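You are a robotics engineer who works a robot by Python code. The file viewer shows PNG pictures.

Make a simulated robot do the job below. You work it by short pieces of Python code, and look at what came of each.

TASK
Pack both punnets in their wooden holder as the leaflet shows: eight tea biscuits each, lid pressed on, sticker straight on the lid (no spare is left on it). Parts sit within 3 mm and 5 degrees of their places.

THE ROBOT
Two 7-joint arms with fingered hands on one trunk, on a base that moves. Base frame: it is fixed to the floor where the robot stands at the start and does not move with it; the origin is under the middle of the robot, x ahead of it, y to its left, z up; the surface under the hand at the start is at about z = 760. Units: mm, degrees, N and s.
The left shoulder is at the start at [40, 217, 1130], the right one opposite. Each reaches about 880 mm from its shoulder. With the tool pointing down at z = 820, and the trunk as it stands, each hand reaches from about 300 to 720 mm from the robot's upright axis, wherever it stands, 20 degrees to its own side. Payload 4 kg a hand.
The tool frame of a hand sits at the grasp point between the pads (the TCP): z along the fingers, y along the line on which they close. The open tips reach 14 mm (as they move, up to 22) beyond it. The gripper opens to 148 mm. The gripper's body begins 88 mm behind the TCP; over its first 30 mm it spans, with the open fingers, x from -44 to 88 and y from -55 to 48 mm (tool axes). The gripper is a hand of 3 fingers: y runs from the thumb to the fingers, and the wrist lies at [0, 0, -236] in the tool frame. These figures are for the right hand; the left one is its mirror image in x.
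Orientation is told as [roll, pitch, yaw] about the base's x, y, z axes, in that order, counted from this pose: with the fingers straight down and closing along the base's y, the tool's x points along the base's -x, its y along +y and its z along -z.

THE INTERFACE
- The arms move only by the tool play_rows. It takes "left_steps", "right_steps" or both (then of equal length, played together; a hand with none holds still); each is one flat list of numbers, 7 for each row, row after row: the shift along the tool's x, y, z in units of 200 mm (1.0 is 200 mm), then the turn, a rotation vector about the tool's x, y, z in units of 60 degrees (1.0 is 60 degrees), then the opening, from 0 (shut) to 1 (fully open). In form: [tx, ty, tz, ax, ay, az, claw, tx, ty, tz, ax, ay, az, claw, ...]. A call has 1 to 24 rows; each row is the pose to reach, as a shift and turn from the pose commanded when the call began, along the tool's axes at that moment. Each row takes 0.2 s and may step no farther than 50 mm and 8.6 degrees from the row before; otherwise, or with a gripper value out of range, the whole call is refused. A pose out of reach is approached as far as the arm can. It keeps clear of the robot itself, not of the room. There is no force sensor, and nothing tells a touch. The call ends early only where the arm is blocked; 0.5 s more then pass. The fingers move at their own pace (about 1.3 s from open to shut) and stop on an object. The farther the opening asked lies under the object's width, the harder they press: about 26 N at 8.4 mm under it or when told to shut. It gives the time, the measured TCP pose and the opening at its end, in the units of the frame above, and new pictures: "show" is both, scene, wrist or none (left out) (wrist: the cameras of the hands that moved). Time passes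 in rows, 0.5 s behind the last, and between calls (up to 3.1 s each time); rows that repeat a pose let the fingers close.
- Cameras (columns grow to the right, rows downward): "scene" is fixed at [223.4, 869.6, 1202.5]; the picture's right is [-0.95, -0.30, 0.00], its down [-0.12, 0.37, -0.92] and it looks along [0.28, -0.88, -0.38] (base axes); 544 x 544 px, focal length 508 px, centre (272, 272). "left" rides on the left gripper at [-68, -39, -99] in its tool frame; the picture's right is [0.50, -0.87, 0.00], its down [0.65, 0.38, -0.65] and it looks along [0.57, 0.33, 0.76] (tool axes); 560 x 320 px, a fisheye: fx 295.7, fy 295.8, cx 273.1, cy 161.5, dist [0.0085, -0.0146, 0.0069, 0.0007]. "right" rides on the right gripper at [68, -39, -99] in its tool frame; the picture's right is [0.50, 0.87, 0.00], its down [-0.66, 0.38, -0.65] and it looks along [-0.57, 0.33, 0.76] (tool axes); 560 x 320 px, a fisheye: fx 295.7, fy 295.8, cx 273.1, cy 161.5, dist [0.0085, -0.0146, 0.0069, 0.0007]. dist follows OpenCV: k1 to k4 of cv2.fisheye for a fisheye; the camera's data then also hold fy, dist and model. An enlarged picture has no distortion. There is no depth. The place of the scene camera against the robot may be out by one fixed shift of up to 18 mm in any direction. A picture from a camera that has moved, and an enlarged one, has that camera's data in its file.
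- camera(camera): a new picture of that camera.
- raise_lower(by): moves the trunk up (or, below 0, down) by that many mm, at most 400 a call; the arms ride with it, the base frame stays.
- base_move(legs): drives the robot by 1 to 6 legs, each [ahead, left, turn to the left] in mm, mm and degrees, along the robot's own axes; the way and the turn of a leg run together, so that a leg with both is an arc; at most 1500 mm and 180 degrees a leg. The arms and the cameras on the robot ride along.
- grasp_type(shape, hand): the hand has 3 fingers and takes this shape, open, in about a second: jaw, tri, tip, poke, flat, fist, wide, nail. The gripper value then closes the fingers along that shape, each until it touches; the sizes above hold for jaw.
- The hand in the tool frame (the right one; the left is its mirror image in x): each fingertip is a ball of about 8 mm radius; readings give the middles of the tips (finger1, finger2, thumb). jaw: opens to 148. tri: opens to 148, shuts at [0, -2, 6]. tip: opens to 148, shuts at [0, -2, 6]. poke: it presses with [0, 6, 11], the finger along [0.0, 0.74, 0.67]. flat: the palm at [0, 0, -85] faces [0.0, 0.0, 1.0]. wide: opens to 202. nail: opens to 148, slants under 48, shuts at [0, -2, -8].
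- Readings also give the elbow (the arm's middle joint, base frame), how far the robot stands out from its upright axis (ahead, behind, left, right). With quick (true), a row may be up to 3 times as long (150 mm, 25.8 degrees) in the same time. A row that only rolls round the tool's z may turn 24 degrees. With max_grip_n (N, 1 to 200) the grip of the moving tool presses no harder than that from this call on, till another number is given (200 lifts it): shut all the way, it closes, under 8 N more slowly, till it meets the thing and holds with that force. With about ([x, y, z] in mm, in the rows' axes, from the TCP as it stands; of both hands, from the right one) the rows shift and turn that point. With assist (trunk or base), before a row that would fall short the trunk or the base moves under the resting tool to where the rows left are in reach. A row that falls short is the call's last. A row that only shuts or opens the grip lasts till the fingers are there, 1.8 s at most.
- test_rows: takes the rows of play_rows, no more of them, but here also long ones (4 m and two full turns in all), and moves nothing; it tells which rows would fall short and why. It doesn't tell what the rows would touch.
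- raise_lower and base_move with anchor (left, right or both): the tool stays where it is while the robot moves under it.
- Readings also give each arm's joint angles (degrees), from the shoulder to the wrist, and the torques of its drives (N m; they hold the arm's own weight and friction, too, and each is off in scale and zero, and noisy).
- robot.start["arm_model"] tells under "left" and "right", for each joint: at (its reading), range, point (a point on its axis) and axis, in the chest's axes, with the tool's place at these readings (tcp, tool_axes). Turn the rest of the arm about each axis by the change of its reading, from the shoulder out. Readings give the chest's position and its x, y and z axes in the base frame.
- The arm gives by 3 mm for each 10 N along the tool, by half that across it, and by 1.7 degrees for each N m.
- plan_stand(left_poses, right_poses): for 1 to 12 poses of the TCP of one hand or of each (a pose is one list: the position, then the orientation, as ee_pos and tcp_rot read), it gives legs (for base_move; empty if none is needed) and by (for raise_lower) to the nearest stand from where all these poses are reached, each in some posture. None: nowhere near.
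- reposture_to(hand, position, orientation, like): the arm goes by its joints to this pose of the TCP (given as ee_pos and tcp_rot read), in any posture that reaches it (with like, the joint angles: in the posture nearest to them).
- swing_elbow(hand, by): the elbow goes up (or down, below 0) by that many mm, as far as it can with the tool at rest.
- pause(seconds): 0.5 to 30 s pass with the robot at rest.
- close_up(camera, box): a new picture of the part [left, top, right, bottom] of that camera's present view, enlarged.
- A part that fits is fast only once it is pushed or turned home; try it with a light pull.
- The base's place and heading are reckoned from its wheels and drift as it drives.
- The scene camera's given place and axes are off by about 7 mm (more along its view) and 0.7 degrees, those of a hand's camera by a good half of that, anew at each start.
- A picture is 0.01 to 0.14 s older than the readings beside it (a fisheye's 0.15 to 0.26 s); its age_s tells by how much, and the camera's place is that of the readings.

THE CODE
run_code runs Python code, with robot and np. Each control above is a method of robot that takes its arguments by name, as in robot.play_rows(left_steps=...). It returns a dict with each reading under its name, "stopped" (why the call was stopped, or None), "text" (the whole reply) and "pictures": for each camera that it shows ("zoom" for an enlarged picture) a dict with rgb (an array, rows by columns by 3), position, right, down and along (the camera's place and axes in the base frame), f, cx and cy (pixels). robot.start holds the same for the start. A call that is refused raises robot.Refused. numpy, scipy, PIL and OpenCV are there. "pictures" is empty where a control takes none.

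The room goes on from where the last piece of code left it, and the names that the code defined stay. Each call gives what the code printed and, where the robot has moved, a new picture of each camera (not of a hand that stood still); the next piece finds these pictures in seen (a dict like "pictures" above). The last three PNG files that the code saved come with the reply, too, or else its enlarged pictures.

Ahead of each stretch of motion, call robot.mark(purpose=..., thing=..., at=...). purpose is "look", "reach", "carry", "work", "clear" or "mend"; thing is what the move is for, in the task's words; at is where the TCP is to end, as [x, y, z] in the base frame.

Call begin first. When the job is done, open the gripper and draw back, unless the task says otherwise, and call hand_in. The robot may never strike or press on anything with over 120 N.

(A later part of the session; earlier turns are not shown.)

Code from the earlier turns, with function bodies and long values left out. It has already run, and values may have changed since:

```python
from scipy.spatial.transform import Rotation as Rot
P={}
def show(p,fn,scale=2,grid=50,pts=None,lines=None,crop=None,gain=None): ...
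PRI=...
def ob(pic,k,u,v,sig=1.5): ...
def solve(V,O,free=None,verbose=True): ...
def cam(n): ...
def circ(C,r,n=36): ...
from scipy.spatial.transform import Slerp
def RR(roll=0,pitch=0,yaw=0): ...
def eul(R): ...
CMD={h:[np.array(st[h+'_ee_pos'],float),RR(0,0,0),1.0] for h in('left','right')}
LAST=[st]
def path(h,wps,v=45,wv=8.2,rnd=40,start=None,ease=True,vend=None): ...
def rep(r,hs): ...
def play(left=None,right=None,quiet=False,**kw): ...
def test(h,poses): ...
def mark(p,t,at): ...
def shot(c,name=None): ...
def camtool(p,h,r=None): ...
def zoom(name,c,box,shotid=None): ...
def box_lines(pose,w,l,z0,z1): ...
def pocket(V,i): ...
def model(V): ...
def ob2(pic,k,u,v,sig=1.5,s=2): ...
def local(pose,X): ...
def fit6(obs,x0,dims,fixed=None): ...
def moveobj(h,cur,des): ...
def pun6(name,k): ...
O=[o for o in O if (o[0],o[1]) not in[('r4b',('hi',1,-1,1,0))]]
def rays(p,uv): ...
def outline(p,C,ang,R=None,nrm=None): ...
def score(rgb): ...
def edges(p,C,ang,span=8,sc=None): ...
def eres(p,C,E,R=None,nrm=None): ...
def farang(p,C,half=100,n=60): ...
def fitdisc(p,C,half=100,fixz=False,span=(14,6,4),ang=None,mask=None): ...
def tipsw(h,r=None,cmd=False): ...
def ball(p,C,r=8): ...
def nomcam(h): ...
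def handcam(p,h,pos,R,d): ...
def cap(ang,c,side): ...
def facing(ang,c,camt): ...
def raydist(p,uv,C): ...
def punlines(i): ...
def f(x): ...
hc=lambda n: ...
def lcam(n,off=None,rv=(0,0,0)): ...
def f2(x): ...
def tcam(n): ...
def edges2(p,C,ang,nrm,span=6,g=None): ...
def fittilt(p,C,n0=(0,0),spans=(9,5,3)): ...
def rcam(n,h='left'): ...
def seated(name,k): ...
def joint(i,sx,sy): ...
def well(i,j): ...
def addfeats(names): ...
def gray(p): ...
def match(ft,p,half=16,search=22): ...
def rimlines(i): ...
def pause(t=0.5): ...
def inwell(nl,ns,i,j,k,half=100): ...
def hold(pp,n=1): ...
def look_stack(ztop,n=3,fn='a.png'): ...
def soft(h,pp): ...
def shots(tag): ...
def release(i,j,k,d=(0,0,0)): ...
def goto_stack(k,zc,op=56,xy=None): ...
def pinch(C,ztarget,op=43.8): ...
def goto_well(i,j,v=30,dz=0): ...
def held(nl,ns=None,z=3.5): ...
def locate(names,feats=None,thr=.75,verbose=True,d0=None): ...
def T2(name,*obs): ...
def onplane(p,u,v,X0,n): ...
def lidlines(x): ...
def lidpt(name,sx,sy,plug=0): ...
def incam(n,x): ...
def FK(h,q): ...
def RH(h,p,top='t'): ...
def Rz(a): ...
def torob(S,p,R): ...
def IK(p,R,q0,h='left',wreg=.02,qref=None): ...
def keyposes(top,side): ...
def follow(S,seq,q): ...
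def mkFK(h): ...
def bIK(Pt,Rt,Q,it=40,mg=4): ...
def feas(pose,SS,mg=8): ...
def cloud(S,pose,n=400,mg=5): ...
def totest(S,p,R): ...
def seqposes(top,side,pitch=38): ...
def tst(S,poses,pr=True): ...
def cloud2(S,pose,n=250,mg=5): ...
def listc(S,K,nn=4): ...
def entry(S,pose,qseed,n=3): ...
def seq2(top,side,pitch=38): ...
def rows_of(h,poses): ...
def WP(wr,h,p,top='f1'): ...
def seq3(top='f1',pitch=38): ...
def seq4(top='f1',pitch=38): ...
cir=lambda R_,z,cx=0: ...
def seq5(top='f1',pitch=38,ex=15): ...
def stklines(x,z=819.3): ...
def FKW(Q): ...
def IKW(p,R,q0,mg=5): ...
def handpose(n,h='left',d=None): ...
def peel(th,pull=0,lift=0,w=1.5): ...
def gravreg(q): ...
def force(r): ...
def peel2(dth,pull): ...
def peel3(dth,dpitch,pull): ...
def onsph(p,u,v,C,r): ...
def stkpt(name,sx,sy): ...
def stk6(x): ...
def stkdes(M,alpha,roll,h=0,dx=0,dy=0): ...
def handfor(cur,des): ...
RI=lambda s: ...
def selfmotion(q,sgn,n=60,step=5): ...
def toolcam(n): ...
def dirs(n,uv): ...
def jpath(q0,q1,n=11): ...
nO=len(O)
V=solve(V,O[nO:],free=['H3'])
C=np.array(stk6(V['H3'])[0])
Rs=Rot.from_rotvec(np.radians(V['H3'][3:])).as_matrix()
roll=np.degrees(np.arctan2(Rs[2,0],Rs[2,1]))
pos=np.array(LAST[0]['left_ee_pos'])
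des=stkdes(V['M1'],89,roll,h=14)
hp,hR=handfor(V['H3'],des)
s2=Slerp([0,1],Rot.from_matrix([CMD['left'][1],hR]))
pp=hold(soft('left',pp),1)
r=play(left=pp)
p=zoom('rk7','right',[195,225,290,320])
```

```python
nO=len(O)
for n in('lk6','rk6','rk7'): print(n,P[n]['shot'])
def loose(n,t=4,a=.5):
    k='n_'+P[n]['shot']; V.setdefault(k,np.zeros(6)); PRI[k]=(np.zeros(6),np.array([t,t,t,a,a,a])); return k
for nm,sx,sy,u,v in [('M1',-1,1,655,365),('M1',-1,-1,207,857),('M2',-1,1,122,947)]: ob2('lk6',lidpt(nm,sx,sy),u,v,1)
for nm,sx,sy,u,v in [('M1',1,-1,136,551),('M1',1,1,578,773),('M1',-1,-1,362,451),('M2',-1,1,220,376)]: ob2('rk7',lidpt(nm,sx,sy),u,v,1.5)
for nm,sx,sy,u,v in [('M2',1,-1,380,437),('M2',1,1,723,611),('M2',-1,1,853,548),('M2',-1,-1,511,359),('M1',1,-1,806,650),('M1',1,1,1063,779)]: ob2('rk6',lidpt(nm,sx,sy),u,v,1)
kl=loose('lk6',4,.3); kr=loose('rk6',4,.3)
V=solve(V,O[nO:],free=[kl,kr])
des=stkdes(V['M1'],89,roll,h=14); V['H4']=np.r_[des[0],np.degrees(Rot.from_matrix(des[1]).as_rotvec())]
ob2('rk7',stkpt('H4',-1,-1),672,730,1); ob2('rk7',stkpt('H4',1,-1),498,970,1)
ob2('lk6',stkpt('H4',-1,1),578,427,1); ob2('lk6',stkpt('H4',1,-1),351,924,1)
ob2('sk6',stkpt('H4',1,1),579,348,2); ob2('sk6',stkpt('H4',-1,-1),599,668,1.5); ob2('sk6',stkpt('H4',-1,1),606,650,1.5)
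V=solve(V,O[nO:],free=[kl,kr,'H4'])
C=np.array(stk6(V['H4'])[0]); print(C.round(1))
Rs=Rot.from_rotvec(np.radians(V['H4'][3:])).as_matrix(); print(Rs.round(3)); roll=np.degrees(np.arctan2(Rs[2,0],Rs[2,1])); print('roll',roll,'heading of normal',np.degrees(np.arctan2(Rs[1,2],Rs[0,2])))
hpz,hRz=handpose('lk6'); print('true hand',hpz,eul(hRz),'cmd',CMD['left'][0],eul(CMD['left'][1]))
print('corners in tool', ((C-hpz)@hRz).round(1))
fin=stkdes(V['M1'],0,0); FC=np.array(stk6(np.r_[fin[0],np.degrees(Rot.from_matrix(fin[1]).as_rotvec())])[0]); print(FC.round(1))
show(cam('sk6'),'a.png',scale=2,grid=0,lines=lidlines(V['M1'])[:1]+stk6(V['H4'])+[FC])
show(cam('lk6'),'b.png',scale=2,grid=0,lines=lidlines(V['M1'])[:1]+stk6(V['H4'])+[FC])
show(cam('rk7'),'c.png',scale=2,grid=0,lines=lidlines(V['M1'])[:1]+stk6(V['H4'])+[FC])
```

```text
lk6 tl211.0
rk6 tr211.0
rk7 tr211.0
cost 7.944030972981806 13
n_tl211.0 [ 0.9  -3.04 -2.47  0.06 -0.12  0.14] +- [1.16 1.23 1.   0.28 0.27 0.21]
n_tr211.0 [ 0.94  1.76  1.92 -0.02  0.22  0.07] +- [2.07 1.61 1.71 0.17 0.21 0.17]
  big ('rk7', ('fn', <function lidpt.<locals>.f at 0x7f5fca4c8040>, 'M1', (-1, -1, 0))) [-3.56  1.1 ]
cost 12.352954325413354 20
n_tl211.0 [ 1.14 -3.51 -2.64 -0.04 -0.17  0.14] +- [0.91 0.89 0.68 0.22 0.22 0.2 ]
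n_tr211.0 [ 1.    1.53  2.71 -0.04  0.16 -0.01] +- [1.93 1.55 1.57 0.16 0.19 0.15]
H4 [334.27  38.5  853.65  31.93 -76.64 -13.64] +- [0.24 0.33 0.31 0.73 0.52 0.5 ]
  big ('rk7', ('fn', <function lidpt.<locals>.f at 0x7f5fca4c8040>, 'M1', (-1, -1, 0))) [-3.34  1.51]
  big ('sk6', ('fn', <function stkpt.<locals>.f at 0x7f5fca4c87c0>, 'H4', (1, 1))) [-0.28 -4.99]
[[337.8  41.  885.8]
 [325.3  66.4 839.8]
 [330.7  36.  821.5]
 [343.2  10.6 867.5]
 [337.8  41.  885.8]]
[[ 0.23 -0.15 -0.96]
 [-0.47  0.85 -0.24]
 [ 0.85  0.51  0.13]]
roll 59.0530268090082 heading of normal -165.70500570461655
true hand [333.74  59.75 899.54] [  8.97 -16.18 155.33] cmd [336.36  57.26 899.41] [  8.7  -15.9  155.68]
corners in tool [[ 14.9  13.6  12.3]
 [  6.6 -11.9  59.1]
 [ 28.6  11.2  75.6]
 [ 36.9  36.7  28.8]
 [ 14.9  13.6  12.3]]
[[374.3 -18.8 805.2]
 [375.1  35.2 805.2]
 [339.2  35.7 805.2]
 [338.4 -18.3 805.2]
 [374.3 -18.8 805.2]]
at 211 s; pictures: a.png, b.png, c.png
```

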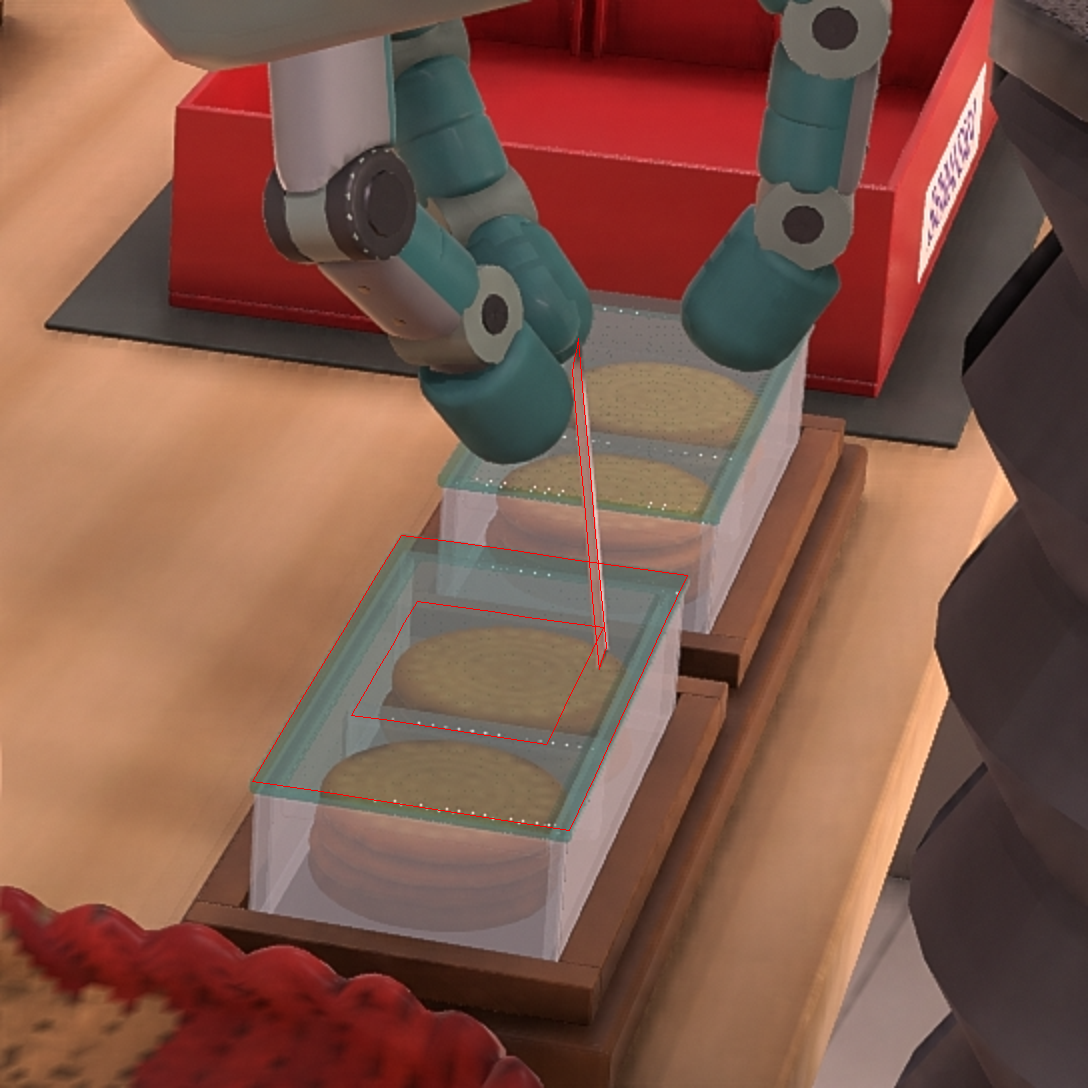

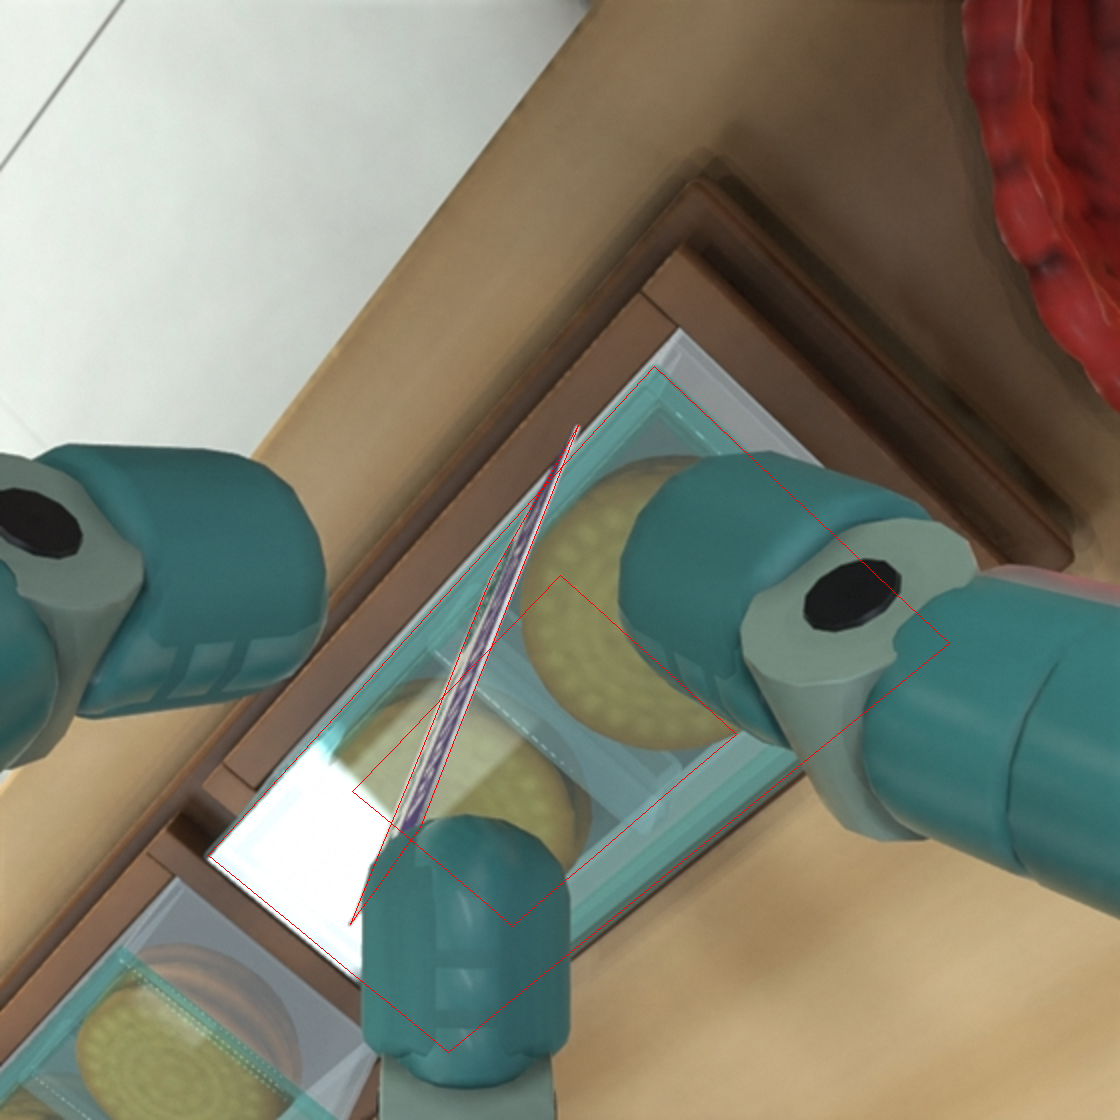

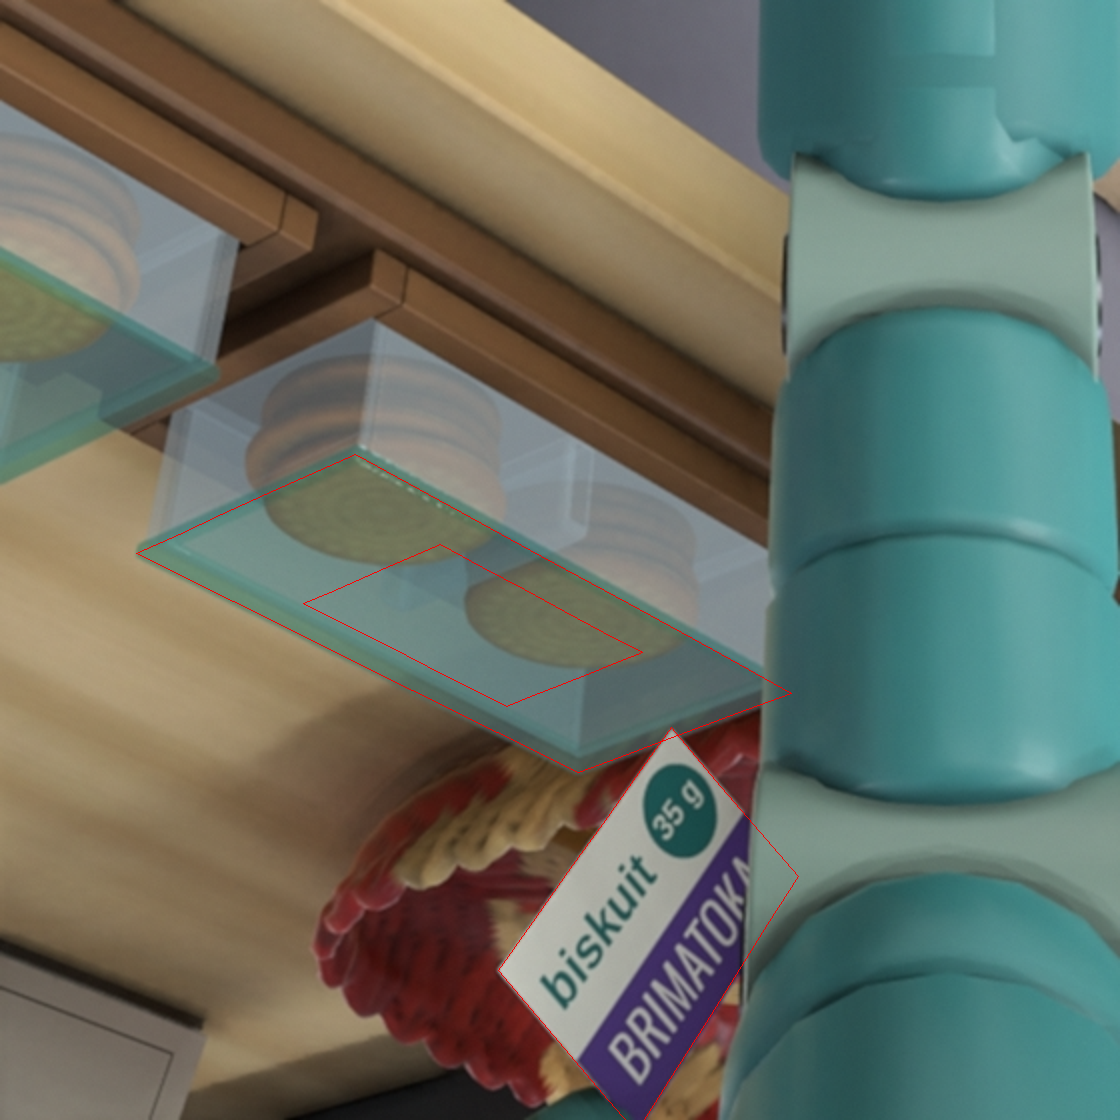

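```python
Hc=np.array([14.9,14.3,12.8])   # clinging corner in tool frame
bias=hpz-CMD['left'][0]; print(bias)
def Rw(v): return Rot.from_rotvec(np.radians(v)).as_matrix()
Rn=CMD['left'][1]; P1f=FC[2]
def poseH(H,R): return np.array(H)-R@Hc-bias
def diag(e,phi): e,phi=np.radians([e,phi]); return P1f+64.84*np.array([np.cos(e)*np.cos(phi),np.cos(e)*np.sin(phi),np.sin(e)])
for yaw in(-25,-35):
  for rl in (0,25,45):
    R1=Rz(yaw)@Rn; R2=Rw(rl*np.array([np.cos(np.radians(10)),np.sin(np.radians(10)),0]))@R1
    pp=[(poseH(diag(88,-80)+[0,0,8],R1),R1,.2),(poseH(diag(32,-80),R2),R2,.2),(poseH(diag(3,-57),R2),R2,.2)]
    r=robot.test_rows(left_steps=rows_of('left',pp)); print(yaw,rl,R2[:,2].round(2),r['text'][:330])
q=np.array(LAST[0]['left_joint angles'])
for qq,el in selfmotion(q,1,n=24,step=6)[::3]: print(qq.round(0),el.round(0))
```

```text
[-2.62  2.49  0.12]
-25 0 [-0.29  0.11 -0.95] every row is in reach
left fingertips at the last pose, as now bent (base frame): [[360.0, 6.0, 824.0], [384.0, -24.0, 813.0], [397.0, 14.0, 814.0]]
-25 25 [-0.36  0.49 -0.8 ] every row is in reach
left fingertips at the last pose, as now bent (base frame): [[361.0, -3.0, 835.0], [384.0, -26.0, 811.0], [398.0, 9.0, 826.0]]
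-25 45 [-0.4   0.72 -0.56] every row is in reach
left fingertips at the last pose, as now bent (base frame): [[363.0, -14.0, 840.0], [384.0, -26.0, 809.0], [399.0, 2.0, 834.0]]
-35 0 [-0.27  0.16 -0.95] every row is in reach
left fingertips at the last pose, as now bent (base frame): [[365.0, 8.0, 824.0], [383.0, -25.0, 813.0], [403.0, 10.0, 814.0]]
-35 25 [-0.33  0.53 -0.78] every row is in reach
left fingertips at the last pose, as now bent (base frame): [[366.0, -1.0, 836.0], [384.0, -27.0, 811.0], [403.0, 6.0, 824.0]]
-35 45 [-0.37  0.76 -0.53] left hand would fall short: row 3 (row 3: joint 3, 6 at its end (1 is at the shoulder); short by 6.0 mm and 0.0 degrees; the last pose is in reach with the trunk moved by -50.0 mm; with assist the robot looks for a place from which the rows are in reach)
left fingertips at the last pose, as now bent (base frame): [[368.0, -11.0,
[  62.   31.  -56.  126. -136.  133.  152.] [550. 285. 991.]
[  68.   34.  -63.  126. -127.  122.  159.] [ 562.  293. 1019.]
[  74.   36.  -72.  126. -119.  111.  164.] [ 572.  299. 1051.]
[  82.   37.  -81.  126. -112.  101.  168.] [ 579.  302. 1086.]
[  89.   38.  -91.  126. -106.   91.  171.] [ 582.  303. 1123.]
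[  98.   37. -102.  126.  -99.   80.  173.] [ 580.  301. 1162.]
[ 106.   35. -112.  126.  -92.   70.  174.] [ 573.  295. 1201.]
[ 113.   32. -122.  126.  -85.   60.  174.] [ 561.  286. 1239.]
at 211 s; pictures: scene
```

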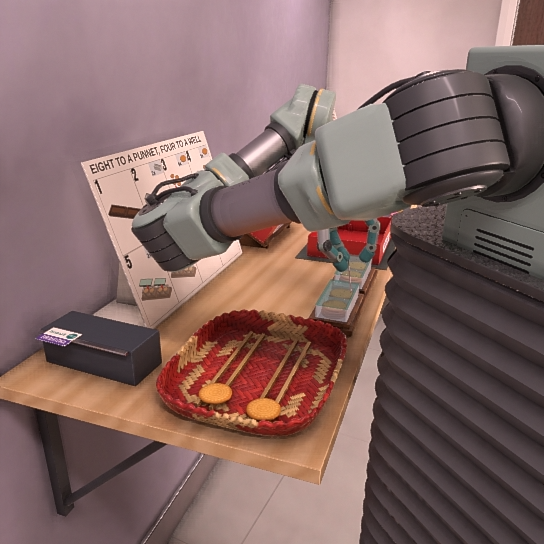

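```python
def family(p,R,q0):
    q,e=IKW(p,R,q0,mg=-30)
    out=[(q,FKW(q)[2][0,3])]+selfmotion(q,1,n=16,step=6); out=selfmotion(q,-1,n=30,step=6)[::-1]+out
    return out,e
lo=np.array([-66,-23,-147,2,-164,-164,-172.]); hi=np.array([170,147,147,144,164,164,172.])
for yaw,rl in[(-25,0),(-25,25),(-35,0),(-35,25)]:
    R1=Rz(yaw)@Rn; R2=Rw(rl*np.array([np.cos(np.radians(10)),np.sin(np.radians(10)),0]))@R1
    print(yaw,rl)
    for p_,R_ in[(poseH(diag(88,-80)+[0,0,8],R1),R1),(poseH(diag(32,-80),R2),R2),(poseH(diag(3,-57),R2),R2)]:
        out,e=family(p_,R_,q)
        ok=[(a,b) for a,b in out if np.all(a>lo+4) and np.all(a<hi-4)]
        if ok: print('   ',len(ok),ok[0][0].round(0),ok[0][1].round(0),'..',ok[-1][0].round(0),ok[-1][1].round(0))
        else: print('    none',e)
```

```text
-25 0
    24 [  61.   22.  -54.  116. -157.  159.  106.] [526. 239. 974.] .. [ 105.   28. -113.  116.  -88.   78.  142.] [ 559.  249. 1203.]
    23 [  60.   18.  -58.  103. -157.  149.  104.] [510. 215. 966.] .. [ 101.   20. -116.  103.  -86.   75.  136.] [ 542.  203. 1184.]
    23 [  58.   20.  -58.   99. -158.  146.  100.] [510. 230. 954.] .. [  99.   21. -119.   99.  -86.   74.  131.] [ 547.  207. 1166.]
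-25 25
    24 [  61.   22.  -54.  116. -157.  159.  106.] [526. 239. 974.] .. [ 105.   28. -113.  116.  -88.   78.  142.] [ 559.  249. 1203.]
    22 [  73.    9.  -76.   75. -146.  159.   92.] [ 494.  150. 1028.] .. [ 103.    1. -134.   75.  -64.   99.  108.] [ 470.  112. 1194.]
    23 [  71.   10.  -76.   69. -152.  159.   84.] [ 492.  154. 1014.] .. [ 100.    1. -137.   69.  -64.   99.  102.] [ 471.  108. 1172.]
-35 0
    24 [  63.   22.  -57.  114. -155.  158.   97.] [529. 232. 987.] .. [ 108.   24. -116.  114.  -85.   78.  130.] [ 549.  234. 1219.]
    24 [  62.   17.  -60.  101. -159.  152.   92.] [509. 205. 975.] .. [ 104.   17. -120.  101.  -82.   76.  124.] [ 531.  188. 1198.]
    24 [  60.   19.  -60.   96. -160.  149.   87.] [510. 219. 962.] .. [ 101.   18. -123.   96.  -82.   74.  119.] [ 536.  190. 1179.]
-35 25
    24 [  63.   22.  -57.  114. -155.  158.   97.] [529. 232. 987.] .. [ 108.   24. -116.  114.  -85.   78.  130.] [ 549.  234. 1219.]
    22 [  75.    8.  -81.   71. -144.  159.   80.] [ 489.  139. 1040.] .. [ 104.   -3. -139.   71.  -60.  102.   93.] [ 451.   96. 1198.]
    22 [  73.    8.  -81.   65. -150.  159.   72.] [ 487.  142. 1026.] .. [  99.   -2. -140.   65.  -64.  104.   89.] [ 459.   96. 1167.]
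at 211 s; pictures: none, as the robot has not moved
```

```python
R1=Rz(-27)@Rn
H=P1f+[5,0,64.5+5]
p1=poseH(H,R1)
pp=hold(path('left',[(p1,R1,None)],v=10,wv=5),2); print(len(pp),p1)
mark('carry','sticker 1 to the first lid',p1)
r=play(left=pp)
def shots(i,lb=[190,20,390,220],rb=[195,225,290,320],sb=[300,240,390,330],lines=None):
    zoom('sk%d'%i,'scene',sb); zoom('lk%d'%i,'left',lb); zoom('rk%d'%i,'right',rb)
    for c,fn in zip('slr',['a.png','b.png','c.png']): show(P[c+'k%d'%i],fn,scale=2,grid=50)
shots(8)
```

```text
9 [352.19  52.21 888.75]
left t 213.2 pos [351.5, 51.8, 888.2] err [-0.69 -0.41 -0.55] rot [8.4, -16.2, 128.9] w 31.1 tips [[-20.8, 11.1, 6.1], [19.5, 12.3, 6.1], [0.0, -23.1, 5.4]] q [68.4, 29.9, -65.2, 117.1, -132.2, 133.2, 121.9] elb [547.5, 257.6, 1022.6]
at 213 s; pictures: scene, left, a.png, b.png, c.png
```

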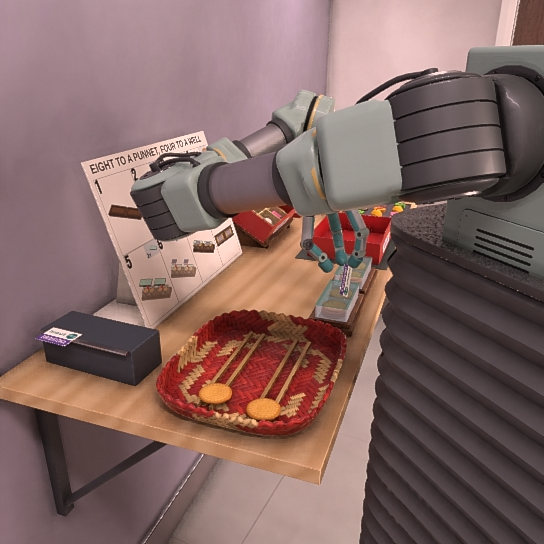

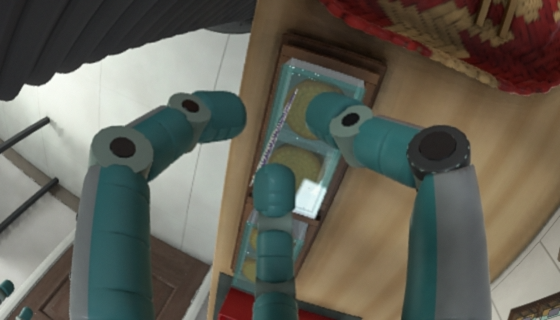

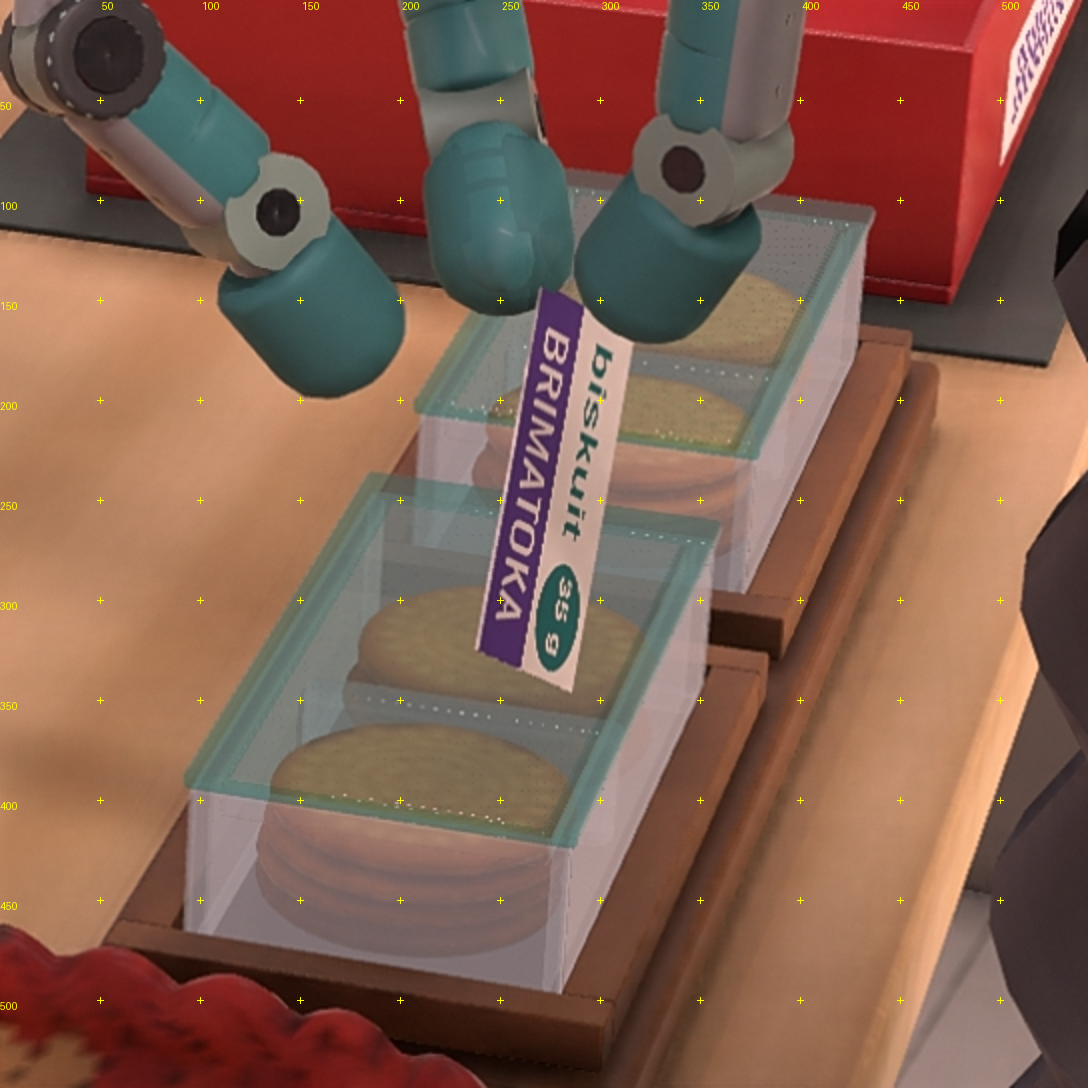

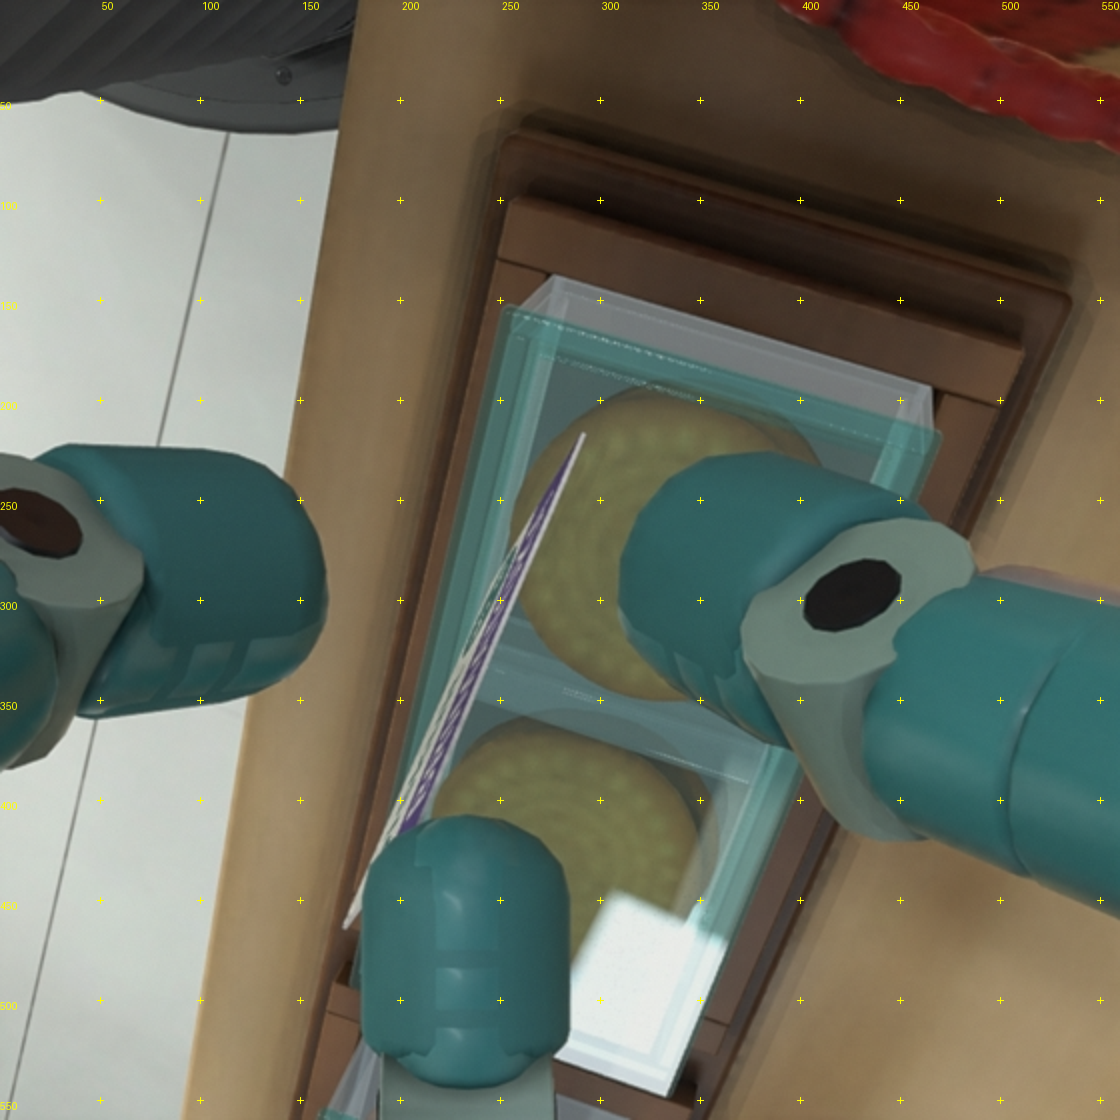

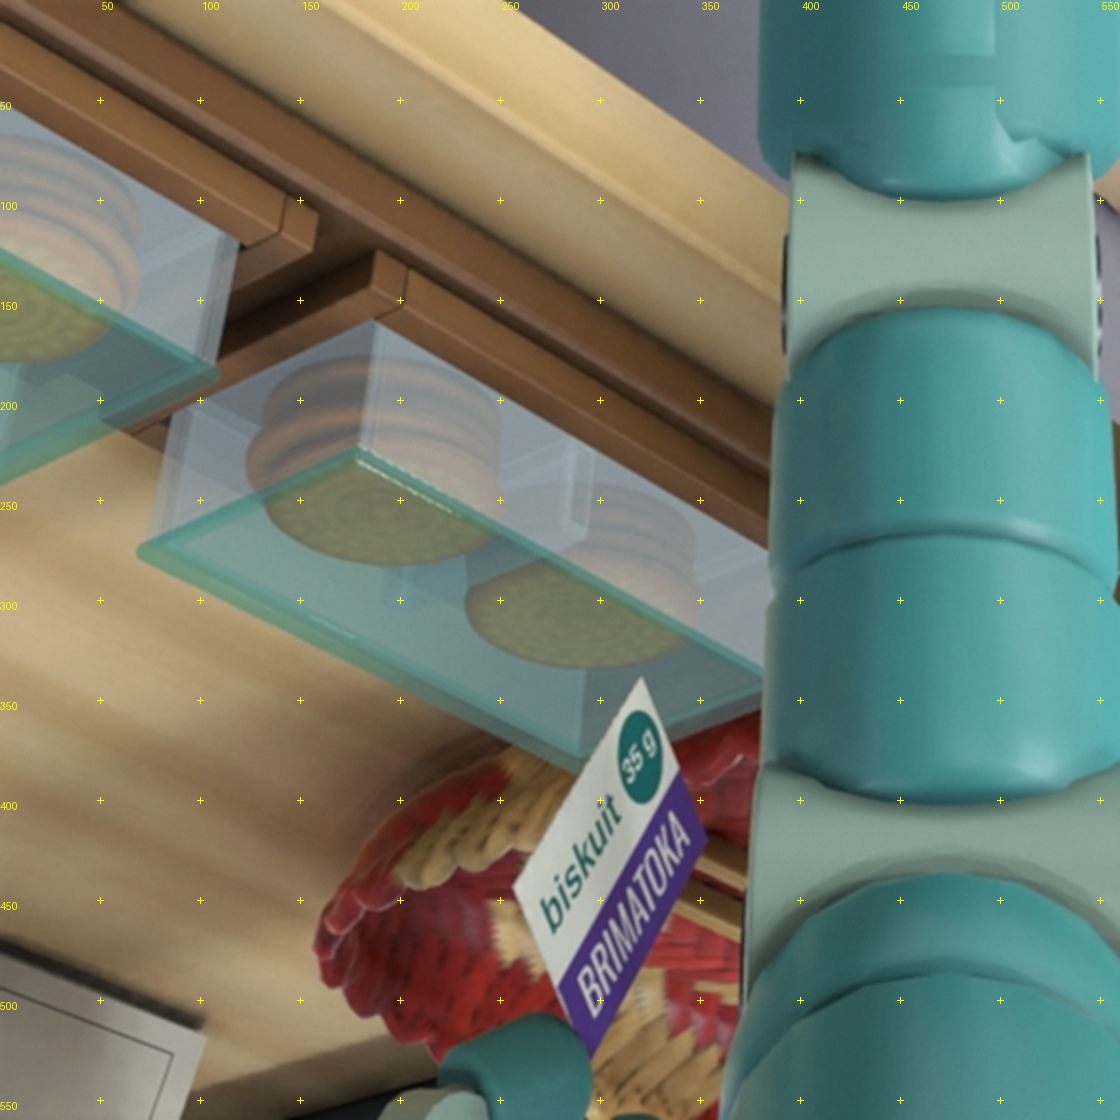

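```python
def fitstk(name,prev,lids,obs,V0=None):
    global V
    nO=len(O); ks=set()
    for pic,nm,sx,sy,u,v in lids:
        ob2(pic,lidpt(nm,sx,sy),u,v,1.2)
        if pic[0]!='s': ks.add(loose(pic,4,.3))
    V=solve(V,O[nO:],free=list(ks),verbose=False)
    V[name]=V[prev].copy() if V0 is None else np.array(V0,float)
    for pic,sx,sy,u,v,s in obs: ob2(pic,stkpt(name,sx,sy),u,v,s)
    V=solve(V,O[nO:],free=list(ks)+[name])
    C=np.array(stk6(V[name])[0]); print(C[:4].round(1))
    Rs=Rot.from_rotvec(np.radians(V[name][3:])).as_matrix(); print(Rs.round(3))
    print('edge heading',np.degrees(np.arctan2(Rs[1,0],Rs[0,0])),'normal heading',np.degrees(np.arctan2(Rs[1,2],Rs[0,2])),'alpha',np.degrees(np.arccos(Rs[2,2])))
    return C,Rs
RL=lambda n:[(n,'M1',1,-1,137,552),(n,'M1',-1,-1,357,455),(n,'M2',-1,1,220,376)]
V['n_'+P['rk8']['shot']]=V[kr].copy()
C,Rs=fitstk('H5','H4',RL('rk8')+[('lk8','M1',-1,1,505,305),('lk8','M1',1,1,942,432),('lk8','M1',1,-1,669,1096)],
 [('sk8',1,1,542,287,2),('sk8',-1,1,478,651,1),('sk8',-1,-1,571,692,1),('lk8',-1,1,583,433,1),('lk8',1,-1,345,928,1),('rk8',-1,-1,641,677,1),('rk8',1,-1,513,887,1),('rk8',-1,1,708,840,1.5)])
hpz,hRz=handpose('lk8'); print('true hand',hpz,eul(hRz),'bias',hpz-CMD['left'][0]); print('corners in tool', ((C-hpz)@hRz).round(1)); print(P1f)
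```

```text
cost 5.503725052586526 14
n_tr213.2 [ 1.57  3.37  5.47  0.11 -0.09 -0.24] +- [2.16 2.08 2.67 0.22 0.22 0.2 ]
n_tl213.2 [-2.   -4.61 -0.87 -0.11 -0.03 -0.05] +- [0.86 0.9  0.57 0.24 0.24 0.18]
H5 [340.54  33.55 842.64  12.69 -84.27 -35.42] +- [0.19 0.34 0.27 0.44 0.44 0.43]
[[344.5  34.5 874.8]
 [345.6  62.3 828.5]
 [336.5  32.6 810.5]
 [335.5   4.8 856.8]]
[[-0.02  0.25 -0.97]
 [-0.51  0.83  0.23]
 [ 0.86  0.5   0.11]]
edge heading -92.25206687019615 normal heading 166.79044697966063 alpha 83.49372325013528
true hand [349.35  52.72 887.61] [  8.88 -16.26 128.75] bias [-2.84  0.51 -1.14]
corners in tool [[ 14.3  13.6  11.4]
 [  7.2 -12.2  58.3]
 [ 29.   11.2  74.5]
 [ 36.1  37.   27.6]
 [ 14.3  13.6  11.4]]
[339.19  35.71 805.21]
at 213 s; pictures: none, as the robot has not moved
```

```python
bias=hpz-CMD['left'][0]; Rh0=CMD['left'][1].copy(); Hrel=Rh0.T@(C[0]-hpz); print(Hrel)
des=stkdes(V['M1'],70,5); Om=Rot.from_matrix(des[1]@Rs.T).as_rotvec(); ang=np.degrees(np.linalg.norm(Om)); print(ang,Om/np.linalg.norm(Om))
dg=np.array([54,35.9,0]); P1t=P1f+[0,0,-.4]
def stage(a,eps,amax=40):
    Rs_=Rot.from_rotvec(Om*a/ang).as_matrix()@Rs; Rh=Rot.from_rotvec(Om*min(a,amax)/ang).as_matrix()@Rh0
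    H=P1t+np.array(eps,float)+Rs_@dg
    return (H-Rh@Hrel-bias,Rh,CMD['left'][2])
A=[2,7,13,19,25,31,37,43,48,52,ang-1,ang]
E=[(-1,-1,4),(0,.5,3),(0,1,2.5),(0,1,2),(0,1,1.5),(0,1,1.2),(0,.5,.8),(0,.3,.4),(0,0,.2),(0,0,0),(0,0,0),(0,0,0)]
pp=[stage(a,e) for a,e in zip(A,E)]
for x in pp: print(x[0].round(1),x[1][:,2].round(2))
r=robot.test_rows(left_steps=rows_of('left',pp)); print(r['text'])
Rh2=pp[-1][1]
def tilt(al,Rh=Rh2,roll=0):
    d=stkdes(V['M1'],al,roll); H=d[0]+d[1]@dg/2+[0,0,-.3]; return (H-Rh@Hrel-bias,Rh,CMD['left'][2])
r=robot.test_rows(left_steps=rows_of('left',pp+[tilt(a) for a in(60,45,30,15,8)])); print(r['text'])
out,e=family(tilt(8)[0],Rh2,np.array(LAST[0]['left_joint angles'])); ok=[(a,b) for a,b in out if np.all(a>lo+4) and np.all(a<hi-4)]; print(len(ok),ok[0],ok[-1])
```

```text
[14.28 13.57 11.44]
54.647634913881994 [ 0.99  0.11 -0.02]
[354.1  51.6 887.7] [-0.29  0.15 -0.94]
[355.9  46.3 887.8] [-0.3   0.23 -0.93]
[356.8  38.6 887.8] [-0.31  0.33 -0.89]
[357.7  30.3 886.9] [-0.32  0.42 -0.85]
[358.5  22.1 885.2] [-0.33  0.51 -0.8 ]
[359.4  14.  882.8] [-0.33  0.59 -0.74]
[360.1   5.8 879.5] [-0.34  0.66 -0.67]
[360.7  -0.7 875.2] [-0.34  0.69 -0.63]
[361.1  -5.  871. ] [-0.34  0.69 -0.63]
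[361.3  -8.  867.4] [-0.34  0.69 -0.63]
[361.4  -9.1 866. ] [-0.34  0.69 -0.63]
[361.5  -9.8 865.1] [-0.34  0.69 -0.63]
every row is in reach
left fingertips at the last pose, as now bent (base frame): [[340.0, -4.0, 873.0], [361.0, -21.0, 844.0], [377.0, 8.0, 867.0]]
every row is in reach
left fingertips at the last pose, as now bent (base frame): [[362.0, -8.0, 840.0], [383.0, -24.0, 811.0], [399.0, 5.0, 834.0]]
12 (array([  80.9 ,   -3.05, -107.71,   44.2 , -130.54,  159.92,   68.78]), array([ 443.97,   89.17, 1063.76])) (array([  90.43,   -9.47, -140.4 ,   44.19,  -82.16,  135.  ,   77.77]), array([ 422.77,   67.4 , 1110.18]))
at 213 s; pictures: scene
```

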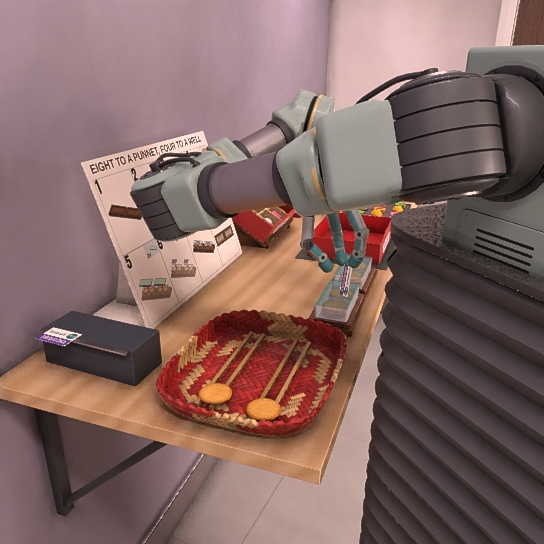

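```python
def hfrac(a): return np.interp(a,[0,28,36,44,60],[0,28,34,36,36])
def stage(a,eps):
    Rs_=Rot.from_rotvec(Om*a/ang).as_matrix()@Rs; Rh=Rot.from_rotvec(Om*hfrac(a)/ang).as_matrix()@Rh0
    H=P1t+np.array(eps,float)+Rs_@dg
    return (H-Rh@Hrel-bias,Rh,CMD['left'][2])
A=[1.5,5,9.5,14.5,19.5,24.5,29.5,34.5,39.5,44.5,49,52.5,ang,ang,ang]
E=[(-1.5,-1.5,4.8),(-.5,0,4),(0,1,3.5),(0,1,3),(0,1,2.5),(0,1,2),(0,1,1.5),(0,.7,1),(0,.5,.6),(0,.3,.3),(0,0,.2),(0,0,0),(0,0,0),(0,0,0),(0,0,0)]
pp=[stage(a,e) for a,e in zip(A,E)]
mark('carry','sticker 1 onto the first lid',pp[-1][0])
r=play(left=pp)
shots(9,lb=[170,20,410,260])
```

```text
left t 216.3 pos [360.7, -8.5, 864.8] err [-0.6  -0.16  0.15] rot [-17.3, -44.4, 141.8] w 30.1 tips [[-20.8, 11.1, 6.1], [19.5, 12.3, 6.1], [0.0, -23.1, 5.4]] q [84.3, 5.4, -101.8, 64.6, -116.8, 145.6, 92.7] elb [476.2, 113.1, 1087.5]
at 216 s; pictures: scene, left, a.png, b.png, c.png
```

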